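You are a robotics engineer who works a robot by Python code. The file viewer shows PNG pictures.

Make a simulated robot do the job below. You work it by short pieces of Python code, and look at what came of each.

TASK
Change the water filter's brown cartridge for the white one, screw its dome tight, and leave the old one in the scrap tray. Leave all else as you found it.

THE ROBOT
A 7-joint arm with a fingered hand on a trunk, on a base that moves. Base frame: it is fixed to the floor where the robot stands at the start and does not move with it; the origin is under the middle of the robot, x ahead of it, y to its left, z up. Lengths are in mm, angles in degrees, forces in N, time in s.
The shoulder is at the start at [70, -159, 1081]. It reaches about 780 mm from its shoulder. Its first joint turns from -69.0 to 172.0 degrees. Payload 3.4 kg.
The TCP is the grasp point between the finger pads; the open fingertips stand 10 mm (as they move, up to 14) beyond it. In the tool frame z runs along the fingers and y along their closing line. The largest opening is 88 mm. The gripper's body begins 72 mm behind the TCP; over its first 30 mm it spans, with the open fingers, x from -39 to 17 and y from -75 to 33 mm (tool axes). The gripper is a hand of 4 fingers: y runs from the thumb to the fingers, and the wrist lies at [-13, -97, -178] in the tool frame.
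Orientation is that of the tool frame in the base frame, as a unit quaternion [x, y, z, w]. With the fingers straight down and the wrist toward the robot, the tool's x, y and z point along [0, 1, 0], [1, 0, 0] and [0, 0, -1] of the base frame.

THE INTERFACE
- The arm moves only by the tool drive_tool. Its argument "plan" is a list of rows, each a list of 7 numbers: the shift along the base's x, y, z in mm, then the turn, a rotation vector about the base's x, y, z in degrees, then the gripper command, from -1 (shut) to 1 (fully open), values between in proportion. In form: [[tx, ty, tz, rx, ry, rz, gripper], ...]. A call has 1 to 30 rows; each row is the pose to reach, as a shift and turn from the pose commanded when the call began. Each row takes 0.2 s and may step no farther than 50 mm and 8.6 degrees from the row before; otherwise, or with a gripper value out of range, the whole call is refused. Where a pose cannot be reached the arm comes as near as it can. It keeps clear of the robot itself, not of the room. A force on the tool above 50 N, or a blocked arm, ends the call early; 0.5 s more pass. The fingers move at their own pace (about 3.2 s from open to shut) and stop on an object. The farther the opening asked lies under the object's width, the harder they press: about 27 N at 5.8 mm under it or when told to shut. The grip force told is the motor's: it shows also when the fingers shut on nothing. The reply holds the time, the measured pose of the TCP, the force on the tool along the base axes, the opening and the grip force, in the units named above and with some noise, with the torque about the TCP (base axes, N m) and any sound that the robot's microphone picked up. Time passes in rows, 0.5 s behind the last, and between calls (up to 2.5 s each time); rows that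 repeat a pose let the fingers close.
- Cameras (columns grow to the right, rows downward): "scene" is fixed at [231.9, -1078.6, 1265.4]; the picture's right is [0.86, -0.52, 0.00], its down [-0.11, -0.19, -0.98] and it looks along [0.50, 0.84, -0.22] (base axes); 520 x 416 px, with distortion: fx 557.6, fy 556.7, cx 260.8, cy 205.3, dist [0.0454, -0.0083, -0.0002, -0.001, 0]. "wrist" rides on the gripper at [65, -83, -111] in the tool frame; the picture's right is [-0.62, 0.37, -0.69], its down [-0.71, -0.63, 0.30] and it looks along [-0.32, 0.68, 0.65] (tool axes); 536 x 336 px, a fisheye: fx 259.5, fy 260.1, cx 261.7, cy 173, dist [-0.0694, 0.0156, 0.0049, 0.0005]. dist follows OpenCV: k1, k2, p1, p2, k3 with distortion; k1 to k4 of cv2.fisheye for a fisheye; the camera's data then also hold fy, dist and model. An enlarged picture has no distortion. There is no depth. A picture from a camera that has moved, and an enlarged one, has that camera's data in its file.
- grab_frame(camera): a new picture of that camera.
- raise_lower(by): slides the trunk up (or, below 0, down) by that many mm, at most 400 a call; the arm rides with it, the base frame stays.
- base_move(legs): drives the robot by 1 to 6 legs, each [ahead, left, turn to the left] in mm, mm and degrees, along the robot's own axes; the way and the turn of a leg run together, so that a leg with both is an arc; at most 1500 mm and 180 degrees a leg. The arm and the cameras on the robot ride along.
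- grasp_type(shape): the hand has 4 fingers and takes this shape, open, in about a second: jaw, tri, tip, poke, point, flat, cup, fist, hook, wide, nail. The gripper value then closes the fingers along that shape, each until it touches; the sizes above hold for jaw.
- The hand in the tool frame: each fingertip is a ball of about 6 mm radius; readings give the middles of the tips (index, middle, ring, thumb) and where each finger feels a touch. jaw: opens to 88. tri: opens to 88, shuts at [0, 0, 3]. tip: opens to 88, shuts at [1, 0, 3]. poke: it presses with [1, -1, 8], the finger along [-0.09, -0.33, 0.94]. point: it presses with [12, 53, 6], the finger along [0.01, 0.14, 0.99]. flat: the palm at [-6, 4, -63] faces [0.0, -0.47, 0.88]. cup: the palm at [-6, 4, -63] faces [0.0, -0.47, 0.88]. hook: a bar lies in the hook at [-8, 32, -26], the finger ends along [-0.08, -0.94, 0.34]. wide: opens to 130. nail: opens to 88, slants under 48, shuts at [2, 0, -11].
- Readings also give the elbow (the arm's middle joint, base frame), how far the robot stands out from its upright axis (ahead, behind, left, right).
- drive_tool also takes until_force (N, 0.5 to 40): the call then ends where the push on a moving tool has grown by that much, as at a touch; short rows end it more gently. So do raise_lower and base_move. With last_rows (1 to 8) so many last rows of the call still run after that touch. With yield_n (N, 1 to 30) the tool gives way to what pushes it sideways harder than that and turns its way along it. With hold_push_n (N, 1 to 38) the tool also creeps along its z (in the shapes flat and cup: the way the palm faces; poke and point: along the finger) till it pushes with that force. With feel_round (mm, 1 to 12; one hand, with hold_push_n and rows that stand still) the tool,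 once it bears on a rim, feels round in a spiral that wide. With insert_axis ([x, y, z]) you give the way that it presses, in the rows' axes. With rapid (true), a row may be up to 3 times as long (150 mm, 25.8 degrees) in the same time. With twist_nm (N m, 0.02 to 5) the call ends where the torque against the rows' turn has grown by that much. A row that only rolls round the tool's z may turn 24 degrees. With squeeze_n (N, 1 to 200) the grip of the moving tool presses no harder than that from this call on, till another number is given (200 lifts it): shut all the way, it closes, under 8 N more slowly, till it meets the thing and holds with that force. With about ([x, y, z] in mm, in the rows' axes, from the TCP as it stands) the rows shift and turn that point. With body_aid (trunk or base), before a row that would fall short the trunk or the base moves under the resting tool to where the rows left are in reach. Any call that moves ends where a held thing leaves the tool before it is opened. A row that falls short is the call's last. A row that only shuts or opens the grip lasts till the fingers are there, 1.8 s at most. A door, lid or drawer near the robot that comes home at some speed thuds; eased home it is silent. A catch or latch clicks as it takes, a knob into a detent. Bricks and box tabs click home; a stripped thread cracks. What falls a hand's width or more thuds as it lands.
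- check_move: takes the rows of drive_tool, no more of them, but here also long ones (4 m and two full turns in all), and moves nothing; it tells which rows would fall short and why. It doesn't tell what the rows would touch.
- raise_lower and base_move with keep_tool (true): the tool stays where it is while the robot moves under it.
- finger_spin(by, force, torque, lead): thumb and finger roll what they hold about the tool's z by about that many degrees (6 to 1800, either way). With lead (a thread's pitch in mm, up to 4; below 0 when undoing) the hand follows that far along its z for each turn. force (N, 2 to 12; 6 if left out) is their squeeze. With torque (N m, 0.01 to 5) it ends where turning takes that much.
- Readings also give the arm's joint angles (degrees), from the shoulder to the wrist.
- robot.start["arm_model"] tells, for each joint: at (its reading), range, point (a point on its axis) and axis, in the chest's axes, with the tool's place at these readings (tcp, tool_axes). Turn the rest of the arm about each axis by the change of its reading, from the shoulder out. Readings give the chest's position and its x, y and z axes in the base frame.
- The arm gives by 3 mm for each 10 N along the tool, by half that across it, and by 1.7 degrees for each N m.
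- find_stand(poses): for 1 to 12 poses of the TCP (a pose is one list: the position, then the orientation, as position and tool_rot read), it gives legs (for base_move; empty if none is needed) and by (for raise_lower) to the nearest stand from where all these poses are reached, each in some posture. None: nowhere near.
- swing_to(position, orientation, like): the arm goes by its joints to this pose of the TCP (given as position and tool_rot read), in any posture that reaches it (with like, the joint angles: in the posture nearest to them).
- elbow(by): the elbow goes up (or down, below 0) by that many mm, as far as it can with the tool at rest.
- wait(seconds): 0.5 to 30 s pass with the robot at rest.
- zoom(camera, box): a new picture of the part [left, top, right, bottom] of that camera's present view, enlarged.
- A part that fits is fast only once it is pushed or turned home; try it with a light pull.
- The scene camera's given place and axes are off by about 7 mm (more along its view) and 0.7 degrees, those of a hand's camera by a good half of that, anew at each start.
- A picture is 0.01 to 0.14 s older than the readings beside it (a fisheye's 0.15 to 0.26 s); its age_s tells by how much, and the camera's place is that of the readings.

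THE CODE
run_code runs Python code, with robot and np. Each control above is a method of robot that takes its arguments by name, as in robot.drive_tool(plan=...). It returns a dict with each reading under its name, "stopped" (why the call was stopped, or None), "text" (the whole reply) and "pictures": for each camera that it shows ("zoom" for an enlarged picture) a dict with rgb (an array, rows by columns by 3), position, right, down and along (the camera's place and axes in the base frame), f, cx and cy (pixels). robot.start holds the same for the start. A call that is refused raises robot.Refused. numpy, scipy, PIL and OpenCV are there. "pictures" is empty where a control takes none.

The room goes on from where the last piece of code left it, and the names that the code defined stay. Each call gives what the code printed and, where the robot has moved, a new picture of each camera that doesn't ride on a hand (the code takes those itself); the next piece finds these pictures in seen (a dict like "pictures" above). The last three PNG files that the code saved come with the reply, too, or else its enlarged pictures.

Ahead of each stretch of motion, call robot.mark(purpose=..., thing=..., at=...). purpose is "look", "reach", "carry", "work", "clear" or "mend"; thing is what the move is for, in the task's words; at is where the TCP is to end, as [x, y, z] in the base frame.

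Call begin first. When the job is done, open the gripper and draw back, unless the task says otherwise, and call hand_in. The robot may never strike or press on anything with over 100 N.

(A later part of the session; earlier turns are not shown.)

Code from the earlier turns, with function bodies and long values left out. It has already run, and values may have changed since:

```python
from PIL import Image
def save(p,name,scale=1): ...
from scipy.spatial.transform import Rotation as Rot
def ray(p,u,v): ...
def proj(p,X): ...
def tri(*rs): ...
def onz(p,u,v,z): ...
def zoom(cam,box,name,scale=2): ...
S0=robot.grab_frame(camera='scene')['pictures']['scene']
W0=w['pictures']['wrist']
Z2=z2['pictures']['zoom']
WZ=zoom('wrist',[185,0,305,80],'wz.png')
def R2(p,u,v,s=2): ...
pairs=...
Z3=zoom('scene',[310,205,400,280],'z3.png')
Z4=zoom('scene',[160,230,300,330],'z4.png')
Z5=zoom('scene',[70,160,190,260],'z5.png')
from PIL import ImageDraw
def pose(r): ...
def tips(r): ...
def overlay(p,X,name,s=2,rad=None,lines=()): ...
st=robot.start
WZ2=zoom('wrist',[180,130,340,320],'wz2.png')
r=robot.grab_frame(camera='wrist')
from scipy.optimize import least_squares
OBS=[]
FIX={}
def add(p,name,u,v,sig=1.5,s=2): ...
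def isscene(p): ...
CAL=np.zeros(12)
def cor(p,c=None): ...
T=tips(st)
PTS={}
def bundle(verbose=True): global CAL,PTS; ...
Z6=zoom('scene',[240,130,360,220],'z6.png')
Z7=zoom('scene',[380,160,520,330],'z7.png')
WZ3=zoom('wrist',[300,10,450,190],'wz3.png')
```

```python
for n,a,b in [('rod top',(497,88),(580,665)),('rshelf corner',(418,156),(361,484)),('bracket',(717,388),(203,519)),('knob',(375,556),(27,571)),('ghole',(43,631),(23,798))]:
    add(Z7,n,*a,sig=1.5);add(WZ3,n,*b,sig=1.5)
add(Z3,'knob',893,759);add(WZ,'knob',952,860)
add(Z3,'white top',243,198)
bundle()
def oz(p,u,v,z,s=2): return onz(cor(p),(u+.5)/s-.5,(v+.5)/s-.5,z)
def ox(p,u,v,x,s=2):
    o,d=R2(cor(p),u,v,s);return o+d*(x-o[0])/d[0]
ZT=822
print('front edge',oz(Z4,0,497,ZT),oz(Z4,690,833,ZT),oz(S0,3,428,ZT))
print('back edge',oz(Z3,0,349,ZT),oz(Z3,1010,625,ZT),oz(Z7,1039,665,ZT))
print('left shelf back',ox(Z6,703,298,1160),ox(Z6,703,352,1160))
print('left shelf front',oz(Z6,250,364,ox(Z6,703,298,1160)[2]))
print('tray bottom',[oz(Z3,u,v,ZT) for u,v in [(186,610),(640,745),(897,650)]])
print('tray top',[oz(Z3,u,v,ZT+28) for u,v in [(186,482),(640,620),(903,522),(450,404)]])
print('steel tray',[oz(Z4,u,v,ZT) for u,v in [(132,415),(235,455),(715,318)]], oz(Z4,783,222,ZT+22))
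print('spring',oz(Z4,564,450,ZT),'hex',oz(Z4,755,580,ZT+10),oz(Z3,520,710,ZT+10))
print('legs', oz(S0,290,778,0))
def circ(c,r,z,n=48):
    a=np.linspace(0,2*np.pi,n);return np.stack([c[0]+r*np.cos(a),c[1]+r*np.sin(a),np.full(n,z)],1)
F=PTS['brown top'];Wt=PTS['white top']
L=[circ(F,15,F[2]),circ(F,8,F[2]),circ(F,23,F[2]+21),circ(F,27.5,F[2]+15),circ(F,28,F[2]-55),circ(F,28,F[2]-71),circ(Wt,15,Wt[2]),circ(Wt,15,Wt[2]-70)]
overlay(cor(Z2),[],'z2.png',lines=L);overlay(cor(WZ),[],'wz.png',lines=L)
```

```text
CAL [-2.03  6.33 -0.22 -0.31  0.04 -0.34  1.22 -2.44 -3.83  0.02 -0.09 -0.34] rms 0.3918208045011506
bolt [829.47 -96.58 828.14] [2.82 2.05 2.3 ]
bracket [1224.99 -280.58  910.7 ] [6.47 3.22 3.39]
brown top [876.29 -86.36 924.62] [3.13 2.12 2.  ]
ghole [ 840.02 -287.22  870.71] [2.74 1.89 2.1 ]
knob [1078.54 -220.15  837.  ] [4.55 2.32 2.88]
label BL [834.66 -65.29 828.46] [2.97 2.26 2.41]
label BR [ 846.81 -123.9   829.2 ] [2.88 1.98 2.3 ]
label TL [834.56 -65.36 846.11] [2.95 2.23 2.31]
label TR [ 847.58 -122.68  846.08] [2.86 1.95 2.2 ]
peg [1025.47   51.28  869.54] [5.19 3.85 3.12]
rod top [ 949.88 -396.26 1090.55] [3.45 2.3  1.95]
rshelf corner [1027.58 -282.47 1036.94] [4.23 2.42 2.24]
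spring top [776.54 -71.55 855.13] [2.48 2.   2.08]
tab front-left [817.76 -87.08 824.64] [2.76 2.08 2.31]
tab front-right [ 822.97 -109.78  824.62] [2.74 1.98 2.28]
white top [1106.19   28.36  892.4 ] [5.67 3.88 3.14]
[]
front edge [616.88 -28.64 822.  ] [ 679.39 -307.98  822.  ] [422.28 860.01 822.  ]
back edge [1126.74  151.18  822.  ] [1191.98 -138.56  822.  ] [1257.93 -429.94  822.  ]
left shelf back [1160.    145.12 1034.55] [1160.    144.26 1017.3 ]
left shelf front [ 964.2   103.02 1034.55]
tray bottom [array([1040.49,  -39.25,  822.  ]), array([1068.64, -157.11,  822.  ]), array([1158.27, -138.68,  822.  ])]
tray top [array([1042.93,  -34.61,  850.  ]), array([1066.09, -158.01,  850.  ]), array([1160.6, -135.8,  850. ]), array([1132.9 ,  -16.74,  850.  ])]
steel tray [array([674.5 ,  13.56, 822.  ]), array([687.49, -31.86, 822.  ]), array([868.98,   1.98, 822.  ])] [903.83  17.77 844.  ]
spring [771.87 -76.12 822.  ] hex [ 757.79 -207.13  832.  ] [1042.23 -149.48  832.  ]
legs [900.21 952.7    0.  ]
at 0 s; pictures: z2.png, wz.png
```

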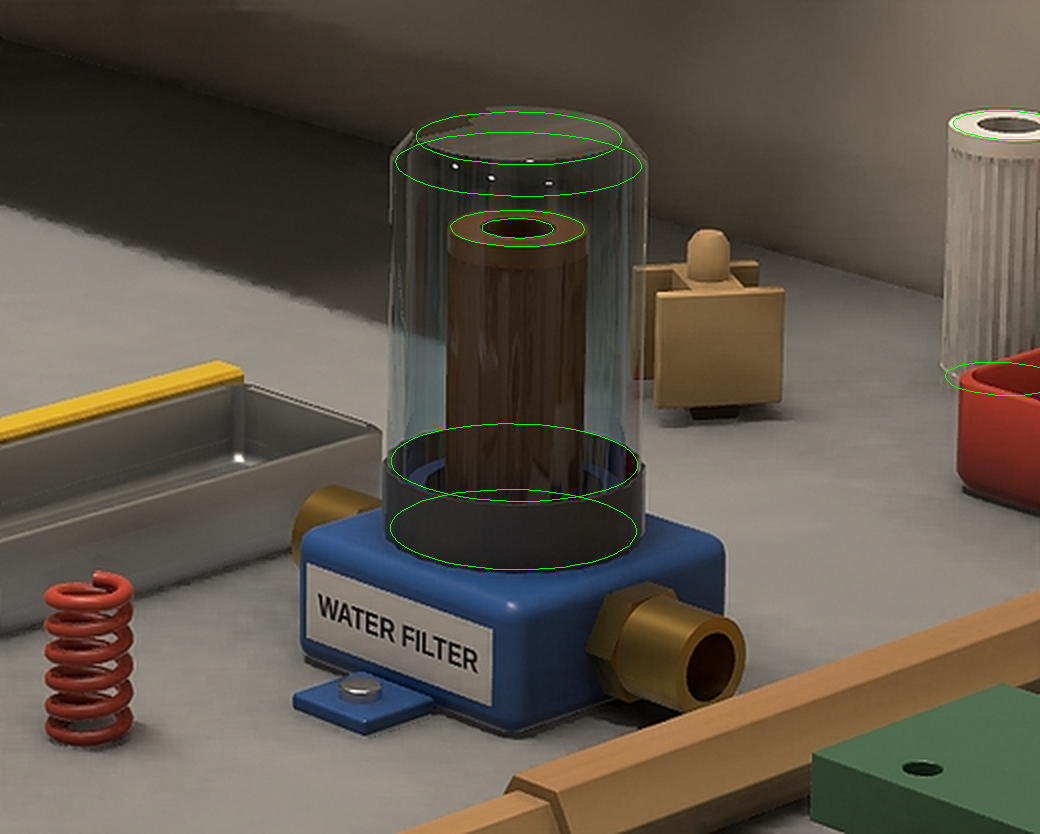

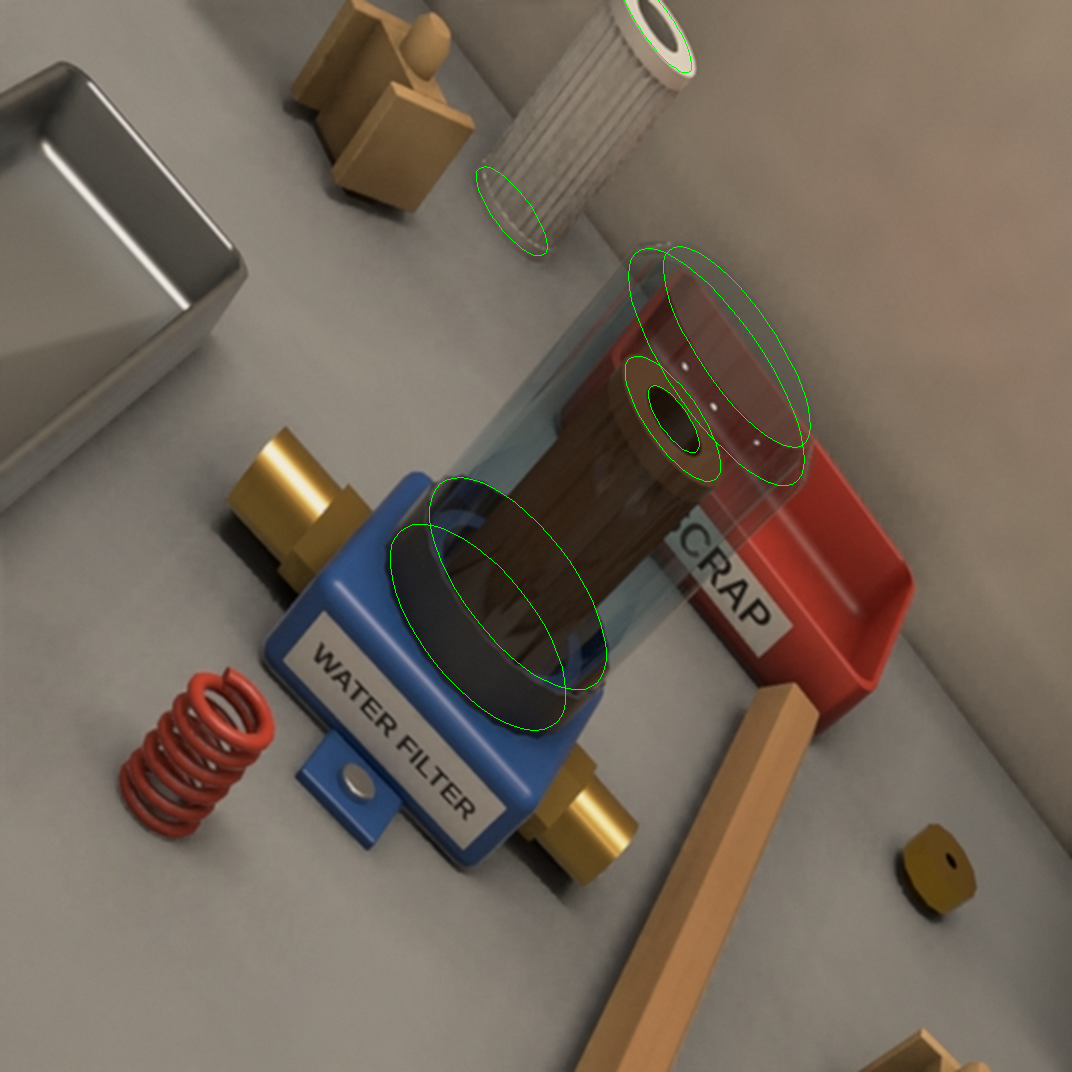

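```python
AM=robot.start['arm_model']
q0=np.array(AM['at']);RNG=np.array(AM['range']);AP=np.array(AM['point']);AX=np.array(AM['axis']);AX/=np.linalg.norm(AX,axis=1)[:,None]
def fk(q,allp=False):
    R=np.eye(3);t=np.zeros(3);P=[];A=[]
    for i in range(7):
        P.append(R@AP[i]+t);A.append(R@AX[i])
        Ri=Rot.from_rotvec(AX[i]*np.radians(q[i]-q0[i])).as_matrix()
        t=t+R@(AP[i]-Ri@AP[i]);R=R@Ri
    p=R@np.array(AM['tcp'])+t;Rt=R@np.array(AM['tool_axes']).T
    return (p,Rt,np.array(P),np.array(A)) if allp else (p,Rt)
R0=np.array([[0,1,0],[1,0,0],[0,0,-1.]]).T
def Ry(yaw): return Rot.from_euler('z',yaw,degrees=True).as_matrix()@R0
def quat(yaw): return Rot.from_matrix(Ry(yaw)).as_quat().tolist()
def ik(p,R,q,n=60):
    q=q.copy()
    for it in range(n):
        pp,Rt,P,A=fk(q,True)
        e=np.r_[p-pp,200*Rot.from_matrix(R@Rt.T).as_rotvec()]
        J=np.vstack([np.cross(A,pp-P).T,200*A.T])
        Jp=J.T@np.linalg.inv(J@J.T+25*np.eye(6))
        mid=RNG.mean(1);h=(RNG[:,1]-RNG[:,0])/2
        g=-((q-mid)/h)**5*0.15*(it<n-15)
        dq=Jp@e+(np.eye(7)-Jp@J)@g
        dq*=min(1,.3/np.abs(dq).max()) if np.abs(dq).max()>0 else 1
        q=np.clip(q+np.degrees(dq),RNG[:,0],RNG[:,1])
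    return q,np.linalg.norm(e)
def tochest(p,R,stand):
    x,y,h,z=stand;Rh=Rot.from_euler('z',h,degrees=True).as_matrix()
    return Rh.T@(np.array(p)-[x,y,z]),Rh.T@R
poses=[[876,-86,925]+quat(a) for a in(-45,0,45,90,135)]+[[1106,28,878]+quat(50),[1095,-88,882]+quat(30),[1106,28,990]+quat(50)]
print(robot.find_stand(poses=poses)['text'])
print(robot.find_stand(poses=poses[:5])['text'])
print(robot.find_stand(poses=[[1106,28,878]+quat(13)])['text'])
print(robot.find_stand(poses=[[1106,28,878]+quat(50)])['text'])
```

```text
legs: [[525.0, -75.0, 0.0]]
by: 100.0
legs: [[450.0, 0.0, 0.0]]
by: 0.0
legs: [[525.0, 0.0, 0.0]]
by: 0.0
legs: [[525.0, 75.0, 0.0]]
by: 0.0
at 0 s; pictures: scene
```

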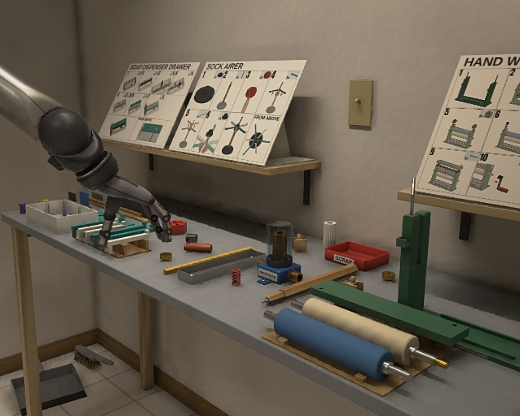

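```python
WZ4=zoom('wrist',[0,200,120,336],'wz4.png')
print('legs on floor',oz(WZ2,475,405,0),oz(WZ2,525,445,0),oz(WZ2,388,900,0))
for u,v in[(0,500),(40,555),(85,600),(70,645)]:
    print([oz(W0,u,v,z) for z in (0,100,250)])
import time
def sweep(stand,p,yaws,qs):
    q=qs.copy();out=[]
    for a in yaws:
        q,e=ik(*tochest(p,Ry(a),stand),q,30);out.append((a,e,q.copy()))
        if e>3:break
    return out
nn=np.array([.976,.218]);tt=np.array([-.218,.976])
t0=time.time()
for h in (35,55,75):
  for t in (-300,-200,-100):
    for zc in (1080,1180):
        xy=330*nn+t*tt;stand=(xy[0],xy[1],h,zc)
        q,e=ik(*tochest([876,-86,925],Ry(30),stand),q0)
        a=sweep(stand,[876,-86,925],range(30,220,10),q);b=sweep(stand,[876,-86,925],range(30,-160,-10),q)
        qw,ew=ik(*tochest([1106,28,878],Ry(50),stand),q)
        qt,et=ik(*tochest([1095,-88,882],Ry(20),stand),q)
        print(h,t,zc,xy,'range',b[-1][0],a[-1][0],'white',round(ew,1),qw.round(),'tray',round(et,1))
print(time.time()-t0)
```

```text
legs on floor [1271.61 -754.31    0.  ] [1285.31 -843.12    0.  ] [ 775.97 -942.61    0.  ]
[array([214.72,  77.66,   0.  ]), array([232.85,  56.48, 100.  ]), array([260.05,  24.71, 250.  ])]
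[array([199.92, -54.4 ,   0.  ]), array([219.38, -63.73, 100.  ]), array([248.57, -77.74, 250.  ])]
[array([ 198.84, -179.23,    0.  ]), array([ 218.4 , -177.37,  100.  ]), array([ 247.73, -174.57,  250.  ])]
[array([  93.81, -203.47,    0.  ]), array([ 122.78, -199.44,  100.  ]), array([ 166.25, -193.38,  250.  ])]
35 -300 1080 [ 387.48 -220.86] range -150 210 white 5.7 [ 89.  13.  61.   9. -46. -51. -26.] tray 0.0
35 -300 1180 [ 387.48 -220.86] range -150 210 white 24.6 [ 82.  18.  60.  21. -44. -37. -25.] tray 0.0
35 -200 1080 [ 365.68 -123.26] range -150 210 white 0.0 [100.   6. -48.  34. -99.  53. 119.] tray 0.0
35 -200 1180 [ 365.68 -123.26] range -30 210 white 2.2 [ 78.  22.  68.   8. -40. -45. -43.] tray 0.0
35 -100 1080 [343.88 -25.66] range -150 210 white 0.0 [ 98.  16. -54.  32. -93.  60. 111.] tray 0.0
35 -100 1180 [343.88 -25.66] range -150 210 white 13.1 [ 82.  23. -46.  15. -93.  53. 114.] tray 0.0
55 -300 1080 [ 387.48 -220.86] range -150 210 white 0.0 [107.  13. -50.  54. -96.  48. 113.] tray 0.0
55 -300 1180 [ 387.48 -220.86] range -30 210 white 0.0 [ 92.  51.  50.  45. -49. -28. -17.] tray 0.0
55 -200 1080 [ 365.68 -123.26] range -150 210 white 0.0 [108.  20. -58.  57. -88.  56. 100.] tray 0.0
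55 -200 1180 [ 365.68 -123.26] range -150 210 white 0.0 [ 97.  27. -44.  50. -87.  47.  95.] tray 0.0
55 -100 1080 [343.88 -25.66] range -50 210 white 0.0 [105.  32. -63.  51. -85.  64.  95.] tray 0.0
55 -100 1180 [343.88 -25.66] range -150 210 white 0.0 [ 91.  38. -49.  42. -83.  56.  92.] tray 0.0
75 -300 1080 [ 387.48 -220.86] range -150 210 white 0.0 [110.  31. -66.  64. -83.  56. 101.] tray 0.0
75 -300 1180 [ 387.48 -220.86] range -150 210 white 0.0 [100.  39. -49.  57. -82.  45.  94.] tray 0.0
75 -200 1080 [ 365.68 -123.26] range -50 210 white 0.0 [111.  42. -72.  62. -81.  63.  93.] tray 0.0
75 -200 1180 [ 365.68 -123.26] range -150 210 white 0.0 [ 99.  49. -53.  55. -79.  54.  87.] tray 0.0
75 -100 1080 [343.88 -25.66] range -60 210 white 0.0 [112.  58. -76.  50. -82.  69.  91.] tray 0.0
75 -100 1180 [343.88 -25.66] range -150 210 white 0.0 [ 93.  65. -49.  41. -85.  59.  87.] tray 0.0
4.8530113697052
at 0 s; pictures: wz4.png
```

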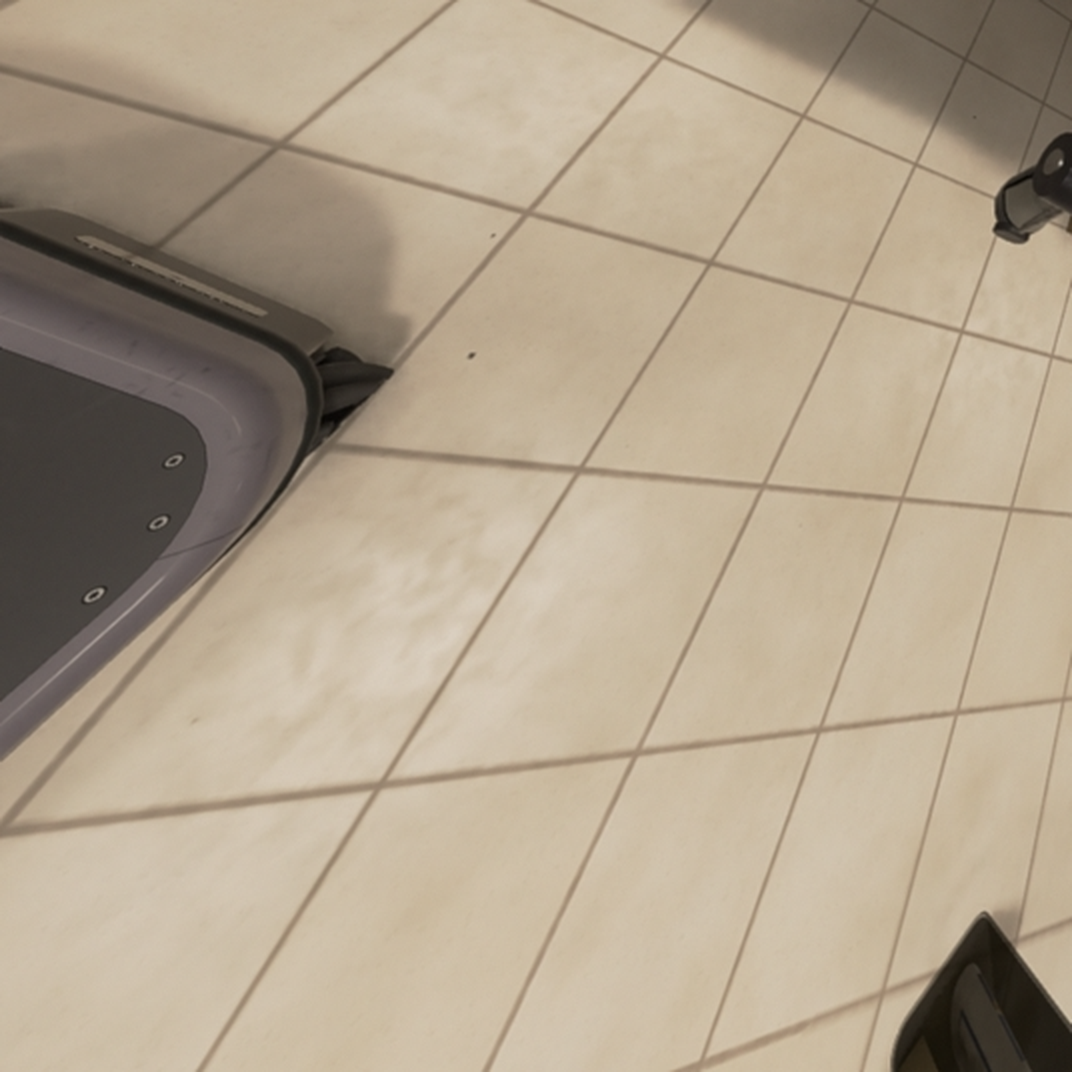

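```python
def toworld(p,stand):
    x,y,h,z=stand;return Rot.from_euler('z',h,degrees=True).apply(p)+[x,y,z]
for stand in [(365,-100,50,1080),(365,-100,50,1160),(345,0,50,1120)]:
    print(stand)
    q,e=ik(*tochest([876,-86,925],Ry(30),stand),q0)
    a=sweep(stand,[876,-86,925],range(30,220,10),q);b=sweep(stand,[876,-86,925],range(30,-160,-10),q)
    for y,e,q in (b[::-1]+a[1:])[::3]:
        _,_,P,_=fk(q,True);print(y,round(e,1),q.round(),toworld(P[3],stand).round())
# test equivalent poses from the present stand with the robot's own checker
def rows_to(cur_p,cur_R,targets):
    return [list(np.array(p)-cur_p)+list(np.degrees(Rot.from_matrix(R@cur_R.T).as_rotvec()))+[g] for p,R,g in targets]
stand=(365,-100,50,1080)
p0,_=pose(st)
pd=tochest([876,-86,925],R0,stand)[0]+[0,0,1080]
print(pd)
for ys in ([-50,-80,-110,-140,-170],[-50,-110,-80,-50,-20,10,40,70,100,130,160]):
    print(robot.check_move(plan=[list(pd-p0)+[0,0,a,1] for a in ys])['text'])
```

```text
(365, -100, 50, 1080)
-150 0.0 [122.  -4. -57.  91.  27. -90. 138.] [ 691.   38. 1217.]
-120 0.0 [132.  -7. -45. 100.   9. -73. 126.] [ 663.   29. 1254.]
-90 0.0 [142.  -8. -36. 111. -10. -54. 117.] [ 635.   10. 1288.]
-60 0.0 [150. -10. -33. 124. -25. -33. 106.] [ 608.   -6. 1310.]
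-30 0.0 [155. -11. -36. 134. -43. -10.  96.] [ 593.  -20. 1322.]
0 0.0 [151. -13. -48. 139. -63.  21.  86.] [ 597.   -7. 1314.]
30 0.0 [142.  -9. -61. 136. -74.  50.  67.] [ 633.    4. 1294.]
60 0.0 [137.  -1. -66. 126. -88.  70.  50.] [ 673.   -7. 1277.]
90 0.0 [ 135.    6.  -65.  114. -104.   81.   34.] [ 702.  -26. 1267.]
120 0.0 [ 132.    9.  -62.  102. -119.   90.   20.] [ 720.  -33. 1254.]
150 0.0 [ 127.    8.  -60.   93. -131.   97.    1.] [ 726.  -17. 1234.]
180 0.0 [ 120.    2.  -62.   89. -139.  100.  -23.] [ 715.   21. 1208.]
210 0.0 [ 112.   -9.  -68.   91. -142.   96.  -51.] [ 685.   66. 1177.]
(365, -100, 50, 1160)
-150 0.0 [113.  -2. -52.  90.  33. -82. 138.] [ 712.   45. 1254.]
-120 0.0 [121.  -4. -42.  99.  14. -64. 128.] [ 690.   45. 1289.]
-90 0.0 [128.  -8. -36. 110.  -1. -44. 116.] [ 663.   46. 1314.]
-60 0.0 [129. -17. -38. 123.   6. -20.  88.] [ 627.   67. 1314.]
-30 0.0 [135. -12. -36. 133.   5.   6.  59.] [ 637.   40. 1340.]
0 0.0 [137.  -3. -42. 138. -26.  29.  55.] [ 665.    7. 1352.]
30 0.0 [134.   3. -51. 135. -54.  49.  47.] [ 695.   -9. 1342.]
60 0.0 [130.   9. -56. 125. -76.  65.  37.] [ 722.  -22. 1324.]
90 0.0 [127.  13. -57. 113. -96.  74.  26.] [ 741.  -35. 1309.]
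120 0.0 [ 123.   15.  -55.  101. -113.   82.   14.] [ 751.  -33. 1291.]
150 0.0 [ 117.   12.  -54.   92. -125.   90.   -3.] [ 751.  -11. 1268.]
180 0.0 [ 110.    4.  -57.   88. -132.   93.  -24.] [ 735.   27. 1242.]
210 0.0 [ 104.   -7.  -63.   90. -135.   88.  -49.] [ 700.   69. 1216.]
(345, 0, 50, 1120)
-150 0.0 [113.   7. -65.  90.  31. -83. 124.] [ 721.  111. 1218.]
-120 0.0 [122.   1. -57. 101.  15. -61. 110.] [ 691.  119. 1256.]
-90 0.0 [133.  -1. -50. 114.  -3. -38. 102.] [ 665.  108. 1296.]
-60 0.0 [141.  -0. -48. 126. -27. -14.  98.] [ 649.   87. 1324.]
-30 0.0 [137.  -3. -57. 134. -50.  16.  95.] [ 648.  102. 1314.]
0 0.0 [127.  -0. -68. 135. -58.  49.  76.] [ 677.  111. 1281.]
30 0.0 [128.  10. -73. 128. -72.  66.  55.] [ 708.   69. 1282.]
60 0.0 [129.  18. -74. 116. -89.  78.  38.] [ 730.   36. 1275.]
90 0.0 [ 129.   24.  -71.  103. -106.   86.   24.] [ 743.   12. 1267.]
120 0.0 [ 125.   26.  -68.   91. -121.   93.    9.] [ 752.   12. 1251.]
150 0.0 [ 118.   22.  -67.   84. -131.   98.  -12.] [ 756.   40. 1226.]
180 0.0 [ 108.   14.  -71.   84. -135.   99.  -38.] [ 745.   88. 1195.]
210 0.0 [  99.    2.  -78.   90. -134.   92.  -67.] [ 717.  139. 1158.]
[ 339.19 -382.45  925.  ]
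every row is in reach
fingertips at the last pose, as now bent (base frame): [[291.0, -395.0, 923.0], [287.0, -381.0, 922.0], [285.0, -367.0, 925.0], [387.0, -372.0, 924.0]]
every row is in reach
fingertips at the last pose, as now bent (base frame): [[290.0, -369.0, 923.0], [294.0, -356.0, 922.0], [299.0, -342.0, 925.0], [385.0, -398.0, 924.0]]
at 0 s; pictures: scene
```

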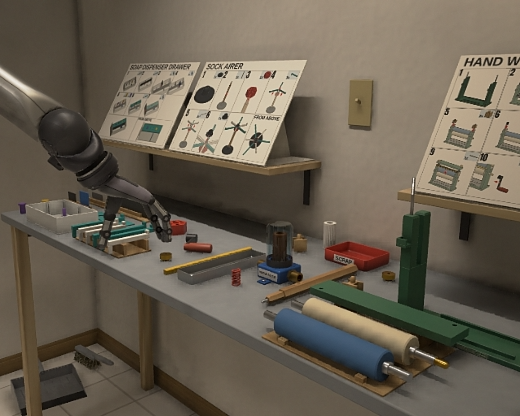

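```python
def eq(p,yaw): return list(tochest(p,R0,stand)[0]+[0,0,1080]-p0)+[0,0,yaw-stand[2],1]
seq=[([830,-140,1020],-20),([876,-86,925],-90),([876,-86,925],30),([876,-86,1020],30),([975,-60,893],30),([876,-86,990],30),([1095,-88,990],30),([1095,-88,882],30),([1106,28,940],55),([1106,28,878],55),([1116,38,878],70),([1106,28,990],55),([715,-130,893],90),([715,-130,893],0)]
print(robot.check_move(plan=[eq(*s) for s in seq])['text'])
print(eq(*seq[0]))
```

```text
would fall short: row 1, 2, 3, 4, 5, 6, 13, 14 (row 1: the arm would meet the robot's body; short by 209.0 mm and 53.0 degrees; no clear posture reaches the last pose from here; it does with the base -71.0 mm ahead and 71.0 to the left and the trunk moved by -150.0; with body_aid the robot looks for a place from which the rows are in reach)
fingertips at the last pose, as now bent (base frame): [[236.0, -320.0, 891.0], [226.0, -330.0, 890.0], [215.0, -339.0, 893.0], [169.0, -248.0, 892.0]]
[np.float64(-233.14553922051834), np.float64(-155.42217043778635), np.float64(19.299999999999955), 0, 0, -70, 1]
at 0 s; pictures: scene
```

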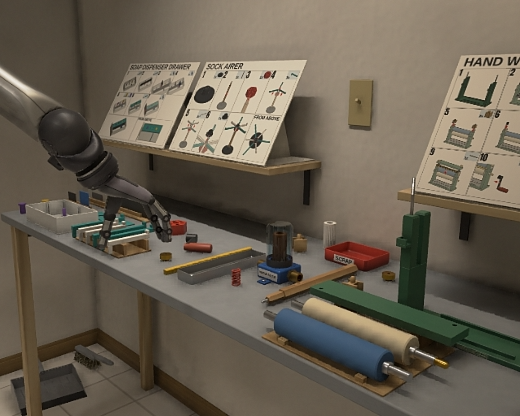

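```python
import re
seq=[([876,-110,1000],-30),([876,-86,925],-90),([876,-86,925],30),([876,-86,925],150),([876,-86,1020],90),([876,-86,1020],0),([975,-60,893],30),([876,-86,990],30),([1095,-88,990],30),([1095,-88,882],30),([1106,28,940],55),([1112,34,878],55),([1106,28,990],55)]
for stand in [(365,-100,50,1080),(365,-100,50,1180),(345,-50,45,1080),(345,-50,45,1160),(335,0,50,1160),(350,-100,45,1120),(370,0,30,1120)]:
    print(stand,robot.check_move(plan=[eq(*s) for s in seq])['text'].split('fingertips')[0])
```

```text
(365, -100, 50, 1080) would fall short: row 1, 2, 3, 4, 5, 6, 7 (row 1: the arm would meet the robot's body; short by 150.0 mm and 48.0 degrees; another posture of the arm reaches the last pose; with body_aid the robot looks for a place from which the rows are in reach)

(365, -100, 50, 1180) would fall short: row 3, 4, 5, 6, 8, 9 (row 3: joint 1, 5 at its end (1 is at the shoulder); short by 1.0 mm and 14.0 degrees; another posture of the arm reaches the last pose; with body_aid the robot looks for a place from which the rows are in reach)

(345, -50, 45, 1080) would fall short: row 1, 2, 3, 4, 5, 6 (row 1: the arm would meet the robot's body; short by 76.0 mm and 23.0 degrees; another posture of the arm reaches the last pose; with body_aid the robot looks for a place from which the rows are in reach)

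(345, -50, 45, 1160) would fall short: row 6 (row 6: the arm would meet the robot's body; short by 0.0 mm and 8.0 degrees; another posture of the arm reaches the last pose; with body_aid the robot looks for a place from which the rows are in reach)

(335, 0, 50, 1160) every row is in reach

(350, -100, 45, 1120) would fall short: row 1, 2, 3, 4, 5 (row 1: the arm would meet the robot's body; short by 62.0 mm and 23.0 degrees; another posture of the arm reaches the last pose; with body_aid the robot looks for a place from which the rows are in reach)

(370, 0, 30, 1120) would fall short: row 1, 2, 3, 4 (row 1: the arm would meet the robot's body; short by 17.0 mm and 6.0 degrees; another posture of the arm reaches the last pose; with body_aid the robot looks for a place from which the rows are in reach)
at 0 s; pictures: scene
```

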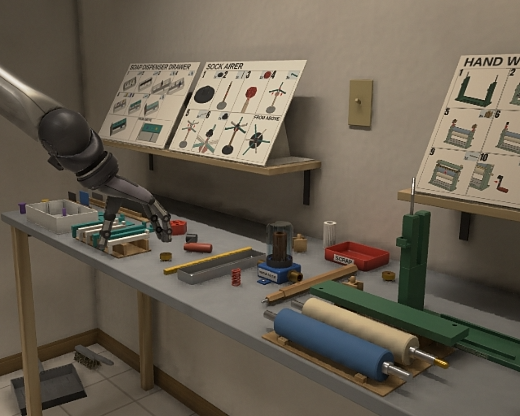

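```python
seqA=[([860,-110,1005],-30),([876,-86,925],-90),([876,-86,925],30),([876,-86,925],150),([876,-86,1025],150),([876,-86,1025],60),([876,-86,1025],0),([876,-86,1025],-60),([975,-60,893],30),([876,-86,990],30)]
seqB=[([876,-86,990],30),([1095,-88,990],30),([1095,-88,882],30),([1106,28,940],55),([1114,34,878],60),([1106,28,990],60),([876,-86,990],30),([876,-86,910],30)]
for h in (30,42,55):
  for t in (-150,-70,10):
    for zc in (1150,1200):
        xy=335*nn+t*tt;stand=(xy[0],xy[1],h,zc)
        print(np.round(stand),[robot.check_move(plan=[eq(*s) for s in sq])['text'].split('\n')[0].split('; a')[0][:130] for sq in (seqA,seqB)])
```

```text
[ 360.  -73.   30. 1150.] ["would fall short: row 1, 2, 3, 9 (row 1: the arm would meet the robot's body; short by 47.0 mm and 23.0 degrees", 'would fall short: row 5, 6 (row 5: the arm is stretched; short by 53.0 mm and 4.0 degrees']
[ 360.  -73.   30. 1200.] ['every row is in reach', 'would fall short: row 4, 5, 6 (row 4: the arm is stretched; short by 4.0 mm and 1.0 degrees']
[ 342.    5.   30. 1150.] ["would fall short: row 2, 3, 8, 9 (row 2: the arm would meet the robot's body; short by 81.0 mm and 57.0 degrees", 'would fall short: row 4, 5, 6 (row 4: the arm is stretched; short by 8.0 mm and 2.0 degrees']
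[ 342.    5.   30. 1200.] ['every row is in reach', 'would fall short: row 4, 5, 6 (row 4: the arm is stretched; short by 22.0 mm and 4.0 degrees']
[ 325.   83.   30. 1150.] ["would fall short: row 8, 9 (row 8: the arm would meet the robot's body; short by 0.0 mm and 21.0 degrees", 'would fall short: row 4, 5, 6 (row 4: the arm is stretched; short by 96.0 mm and 19.0 degrees']
[ 325.   83.   30. 1200.] ["would fall short: row 8, 9 (row 8: the arm would meet the robot's body; short by 0.0 mm and 13.0 degrees", 'would fall short: row 3, 4, 5, 6 (row 3: the arm is stretched; short by 33.0 mm and 0.0 degrees']
[ 360.  -73.   42. 1150.] ["would fall short: row 1, 2, 3, 4, 5 (row 1: the arm would meet the robot's body; short by 36.0 mm and 12.0 degrees", 'every row is in reach']
[ 360.  -73.   42. 1200.] ['would fall short: row 4 (row 4: joint 1, 5 at its end (1 is at the shoulder); short by 2.0 mm and 120.0 degrees', 'would fall short: row 5 (row 5: the arm is stretched; short by 11.0 mm and 1.0 degrees']
[ 342.    5.   42. 1150.] ['every row is in reach', 'would fall short: row 5 (row 5: the arm is stretched; short by 16.0 mm and 1.0 degrees']
[ 342.    5.   42. 1200.] ['every row is in reach', 'would fall short: row 5, 6 (row 5: the arm is stretched; short by 34.0 mm and 2.0 degrees']
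[ 325.   83.   42. 1150.] ['would fall short: row 8 (row 8: joint 7 at its end (1 is at the shoulder); short by 0.0 mm and 4.0 degrees', 'would fall short: row 4, 5, 6 (row 4: the arm is stretched; short by 17.0 mm and 3.0 degrees']
[ 325.   83.   42. 1200.] ['would fall short: row 8 (row 8: joint 7 at its end (1 is at the shoulder); short by 0.0 mm and 3.0 degrees', 'would fall short: row 4, 5, 6 (row 4: the arm is stretched; short by 53.0 mm and 10.0 degrees']
[ 360.  -73.   55. 1150.] ["would fall short: row 2, 3, 8, 9 (row 2: the arm would meet the robot's body; short by 73.0 mm and 52.0 degrees", 'every row is in reach']
[ 360.  -73.   55. 1200.] ['every row is in reach', 'every row is in reach']
[ 342.    5.   55. 1150.] ['would fall short: row 8 (row 8: joint 7 at its end (1 is at the shoulder); short by 0.0 mm and 7.0 degrees', 'every row is in reach']
[ 342.    5.   55. 1200.] ['would fall short: row 8 (row 8: joint 7 at its end (1 is at the shoulder); short by 0.0 mm and 6.0 degrees', 'would fall short: row 5, 6, 7, 8 (row 5: the arm is stretched; short by 11.0 mm and 1.0 degrees']
[ 325.   83.   55. 1150.] ['every row is in reach', 'would fall short: row 5, 6 (row 5: the arm is stretched; short by 63.0 mm and 4.0 degrees']
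[ 325.   83.   55. 1200.] ['every row is in reach', 'would fall short: row 4, 5, 6 (row 4: the arm is stretched; short by 33.0 mm and 6.0 degrees']
at 0 s; pictures: scene
```

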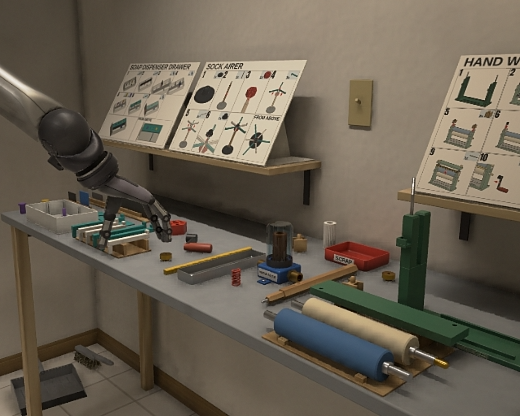

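```python
stand=(357,-62,54,1190)
ok=[robot.check_move(plan=[eq(*s) for s in sq])['text'].split('\n')[0] for sq in (seqA,seqB)];print(ok)
def show(r):
    print({k:r.get(k) for k in ('stopped','time_s','position','ft_force','ft_torque','width','gripper_force','joint angles')},'yaw/tilt',yawof(r))
    known=('time_s','position','tool_rot','ft_force:','ft_torque','width','gripper_force','shape','joint angles','elbow','trunk','robot x','stands','chest')
    for l in r['text'].split('\n'):
        if not l.startswith(known): print('   ',l)
def yawof(r):
    R=pose(r)[1];return round(float(np.degrees(np.arctan2(R[1,1],R[0,1]))),1),np.degrees(R[:2,2]).round(1)
if all('every row' in o for o in ok):
    robot.mark(purpose='reach',thing="water filter's dome",at=[876,-86,925])
    r=robot.raise_lower(by=110);show(r)
    th=np.radians(53.8);D=np.array([357-2.6,-62+1.3])
    c,s=np.cos(-th/2),np.sin(-th/2);al=np.array([[c,-s],[s,c]])@D/(np.sin(th/2)/(th/2))
    print(al)
    r=robot.base_move(legs=[[float(al[0]),float(al[1]),53.8]]);print(r['text'])
    W1=robot.grab_frame(camera='wrist')['pictures']['wrist'];save(W1,'w.png',2)
```

```text
['every row is in reach', 'every row is in reach']
{'stopped': None, 'time_s': 1.8, 'position': [500.7, -225.4, 1109.4], 'ft_force': [-0.1, -0.5, -0.2], 'ft_torque': [-0.04, -0.01, -0.02], 'width': 87.8, 'gripper_force': 0.0, 'joint angles': [157.2, -18.4, -28.1, 114.9, -104.7, 34.5, 107.9]} yaw/tilt (0.0, array([-0.1,  0.1]))
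    fingertips: [[5.5, 49.0, 1.8], [-8.9, 49.5, 3.0], [-22.0, 50.2, 0.7], [0.2, -50.5, 1.4]]
[ 299.47 -222.56]
time_s: 6.0
position: [828.6, 217.3, 1110.2]
tool_rot: [0.306, 0.952, 0.0, 0.0]
ft_force: [0.1, -0.5, 0.5]
ft_torque: [0.0, 0.0, 0.01]
width: 87.8
gripper_force: 0.1
shape: jaw
fingertips: [[5.5, 49.0, 1.8], [-8.9, 49.5, 3.0], [-22.0, 50.2, 0.7], [0.2, -50.5, 1.4]]
joint angles: [159.6, -13.9, -24.5, 114.9, -110.5, 30.0, 110.8]
elbow: [547.8, 35.2, 1437.9]
trunk travel left (down, up): [-813.0, 27.0]
robot x, y, heading: [356.7, -55.8, 54.2]
stands out: [565.0, 238.0, 265.0, 291.0]
chest position: [355.9, -59.1, 1188.8]
chest axes: [[0.5823, 0.813, -0.0009], [-0.813, 0.5823, 0.0011], [0.0014, 0.0001, 1.0]]
at 6 s; pictures: scene, w.png
```

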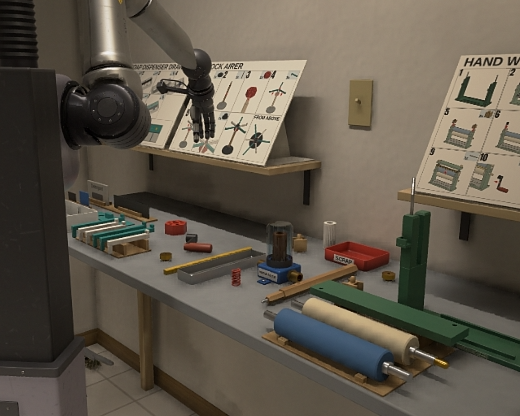

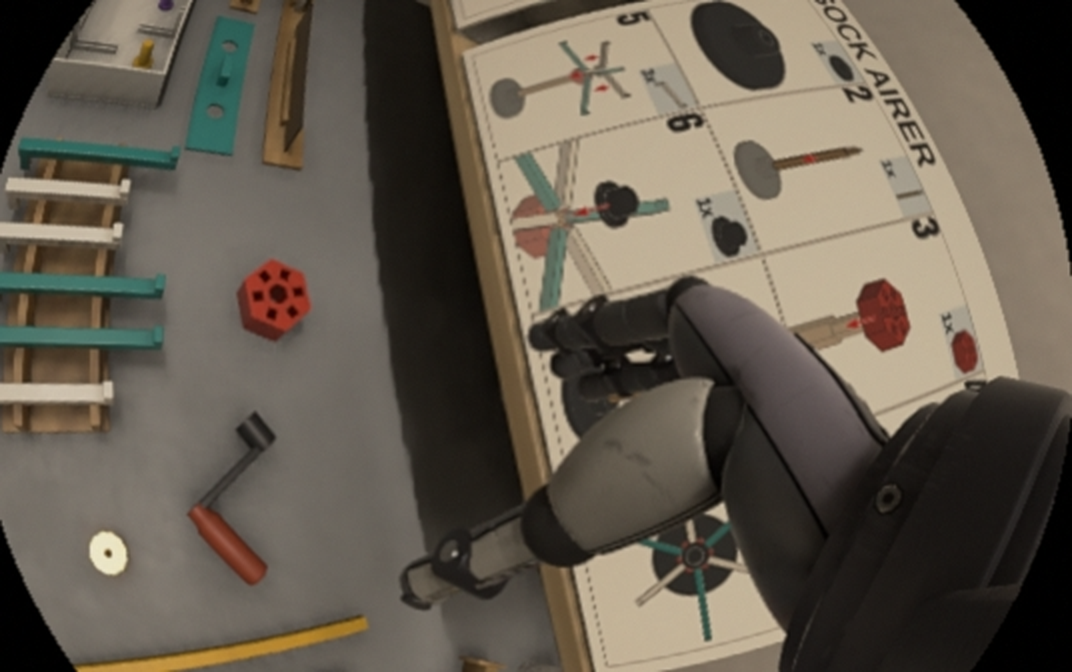

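```python
from scipy.interpolate import CubicSpline,PchipInterpolator
cur=r
CMD={'p':pose(r)[0],'R':pose(r)[1],'yaw':yawof(r)[0],'g':1.0}
def gval(w): return float(np.clip(w/44-1,-1,1))
def mkrows(wps,step=30,rstep=8,ease=True,hold=0):
    # wps: [(xyz, yaw, g)], smooth path from the commanded pose
    K=np.array([list(CMD['p'])+[CMD['yaw']]]+[list(w[0])+[w[1]] for w in wps],float)
    d=np.maximum(np.maximum(np.linalg.norm(np.diff(K[:,:3],axis=0),axis=1)/step,np.abs(np.diff(K[:,3]))/rstep),1e-3)
    s=np.r_[0,np.cumsum(d)];f=PchipInterpolator(s,K)
    ss=np.linspace(0,s[-1],2000);X=f(ss)
    c=np.r_[0,np.cumsum(np.maximum(np.linalg.norm(np.diff(X[:,:3],axis=0),axis=1)/step,np.abs(np.diff(X[:,3]))/rstep)+1e-9)]
    n=max(1,int(np.ceil(c[-1]-1e-3)));wts=np.ones(n)
    if ease and n>1: wts=np.r_[.5,np.ones(n-1),.5]
    u=np.cumsum(wts)/wts.sum();si=np.interp(u*c[-1],c,ss)
    E=Rot.from_matrix(CMD['R']@Ry(CMD['yaw']).T).as_rotvec()
    rows=[]
    for ui,x in zip(u,si):
        k=f(x);g=wps[min(len(wps)-1,max(0,np.searchsorted(s,x-1e-6)-1))][2]
        R=Rot.from_rotvec(E*(1-ui)).as_matrix()@Ry(k[3])
        rv=np.degrees(Rot.from_matrix(R@CMD['R'].T).as_rotvec())
        dy=k[3]-CMD['yaw']
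        if abs(dy)>170: rv=np.array([0,0,dy])
        rows.append([float(v) for v in list(k[:3]-CMD['p'])+list(rv)+[g]])
    return rows+[rows[-1]]*hold
def sync(r):
    p,R=pose(r);y=yawof(r)[0];y+=360*round((40-y)/360)
    CMD.update(p=p,yaw=y,R=Ry(y))
def go(wps,step=30,rstep=8,ease=True,hold=0,check=True,**kw):
    global cur
    rows=mkrows(wps,step,rstep,ease,hold)
    if check:
        t=robot.check_move(plan=rows)['text']
        if 'every row' not in t: raise RuntimeError(t)
    r=robot.drive_tool(plan=rows,**kw);cur=r
    CMD.update(p=np.array(wps[-1][0],float),yaw=wps[-1][1],R=Ry(wps[-1][1]),g=wps[-1][2])
    if r['stopped'] or 'hold_push_n' in kw or 'yield_n' in kw: sync(r)
    show(r);return r
def wzoom(X,half,name):
    p=robot.grab_frame(camera='wrist')['pictures']['wrist'];u,v=proj(cor(p),X)[0]
    b=[int(max(0,u-half)),int(max(0,v-half)),int(min(536,u+half)),int(min(336,v+half))]
    return zoom('wrist',b,name)
r=go([([840,30,1070],-15,1),([865,-60,1005],-60,1)],step=35)
W2=robot.grab_frame(camera='wrist')['pictures']['wrist'];save(W2,'w.png',2)
WZ5=wzoom([876,-86,885],65,'wz.png')
Z8=zoom('scene',[235,150,325,235],'z8.png');r8=r
overlay(cor(Z8),tips(r),'z8.png',rad=6)
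```

```text
Traceback (most recent call last):
  File "code14", line 43, in <module>
    r=go([([840,30,1070],-15,1),([865,-60,1005],-60,1)],step=35)
  File "code14", line 34, in go
    if 'every row' not in t: raise RuntimeError(t)
                             ^^^^^^^^^^^^^^^^^^^^^
RuntimeError: would fall short: row 6, 7, 8, 9, 10, 11, 12, 13, 14, 15, 16 (row 6: the arm would meet the robot's body; short by 21.0 mm and 8.0 degrees; another posture of the arm reaches the last pose; with body_aid the robot looks for a place from which the rows are in reach)
fingertips at the last pose, as now bent (base frame): [[893.0, -100.0, 1003.0], [882.0, -108.0, 1002.0], [869.0, -115.0, 1005.0], [839.0, -17.0, 1004.0]]
at 6 s; pictures: scene
```

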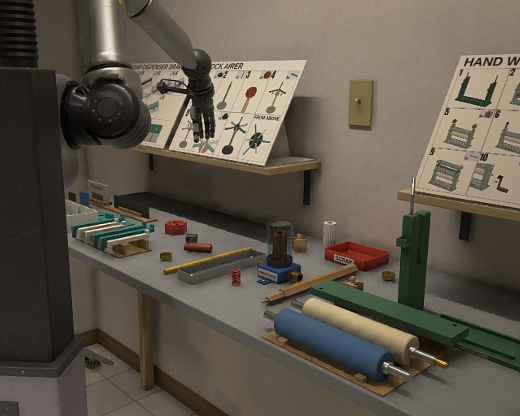

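```python
def chk(seq):
    rows=[list(np.array(p)-CMD['p'])+[0,0,y-CMD['yaw'],1] for p,y in seq]
    return robot.check_move(plan=rows)['text'].split('\n')[0].split('; with body')[0]
for mid,end in [(([845,30,1050],20),([865,-70,1000],-10)),(([845,30,1050],10),([870,-75,995],-30)),(([845,30,1050],10),([870,-75,990],-60)),(([845,30,1050],40),([865,-70,1000],20))]:
    print(mid,end,robot.check_move(plan=mkrows([mid+(1,),end+(1,)],35))['text'].split('\n')[0][:160])
    for y in(-90,-60,-30):
        print('   ',y,chk([mid,end,([876,-86,925],y),([876,-86,925],30),([876,-86,925],150),([876,-86,925],30),([876,-86,925],y)]))
```

```text
([845, 30, 1050], 20) ([865, -70, 1000], -10) every row is in reach
    -90 every row is in reach
    -60 every row is in reach
    -30 every row is in reach
([845, 30, 1050], 10) ([870, -75, 995], -30) every row is in reach
    -90 every row is in reach
    -60 every row is in reach
    -30 every row is in reach
([845, 30, 1050], 10) ([870, -75, 990], -60) every row is in reach
    -90 every row is in reach
    -60 every row is in reach
    -30 every row is in reach
([845, 30, 1050], 40) ([865, -70, 1000], 20) every row is in reach
    -90 every row is in reach
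    -60 every row is in reach
    -30 every row is in reach
at 6 s; pictures: scene
```

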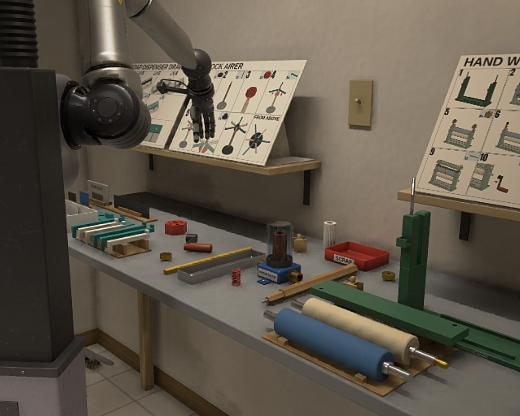

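```python
r=go([([845,30,1050],10,1),([868,-72,992],-50,1)],step=35)
W2=robot.grab_frame(camera='wrist')['pictures']['wrist'];save(W2,'w.png',2)
WZ5=wzoom([876,-86,885],65,'wz.png')
Z8=zoom('scene',[235,150,325,235],'z8.png');r8=r
overlay(cor(Z8),tips(r),'z8.png',rad=6)
```

```text
{'stopped': None, 'time_s': 10.3, 'position': [867.3, -72.8, 991.1], 'ft_force': [-0.5, 0.5, 0.7], 'ft_torque': [-0.02, 0.0, 0.02], 'width': 87.8, 'gripper_force': 0.0, 'joint angles': [143.0, -5.3, -42.8, 131.6, -35.6, -12.8, 107.0]} yaw/tilt (-50.1, array([-0.4, -0.2]))
    fingertips: [[5.5, 49.0, 1.8], [-8.9, 49.5, 3.0], [-22.0, 50.2, 0.7], [0.2, -50.5, 1.4]]
    joints allow a turn about the tool's z of: [170.0, -360.0]
at 10 s; pictures: scene, w.png, wz.png, z8.png
```

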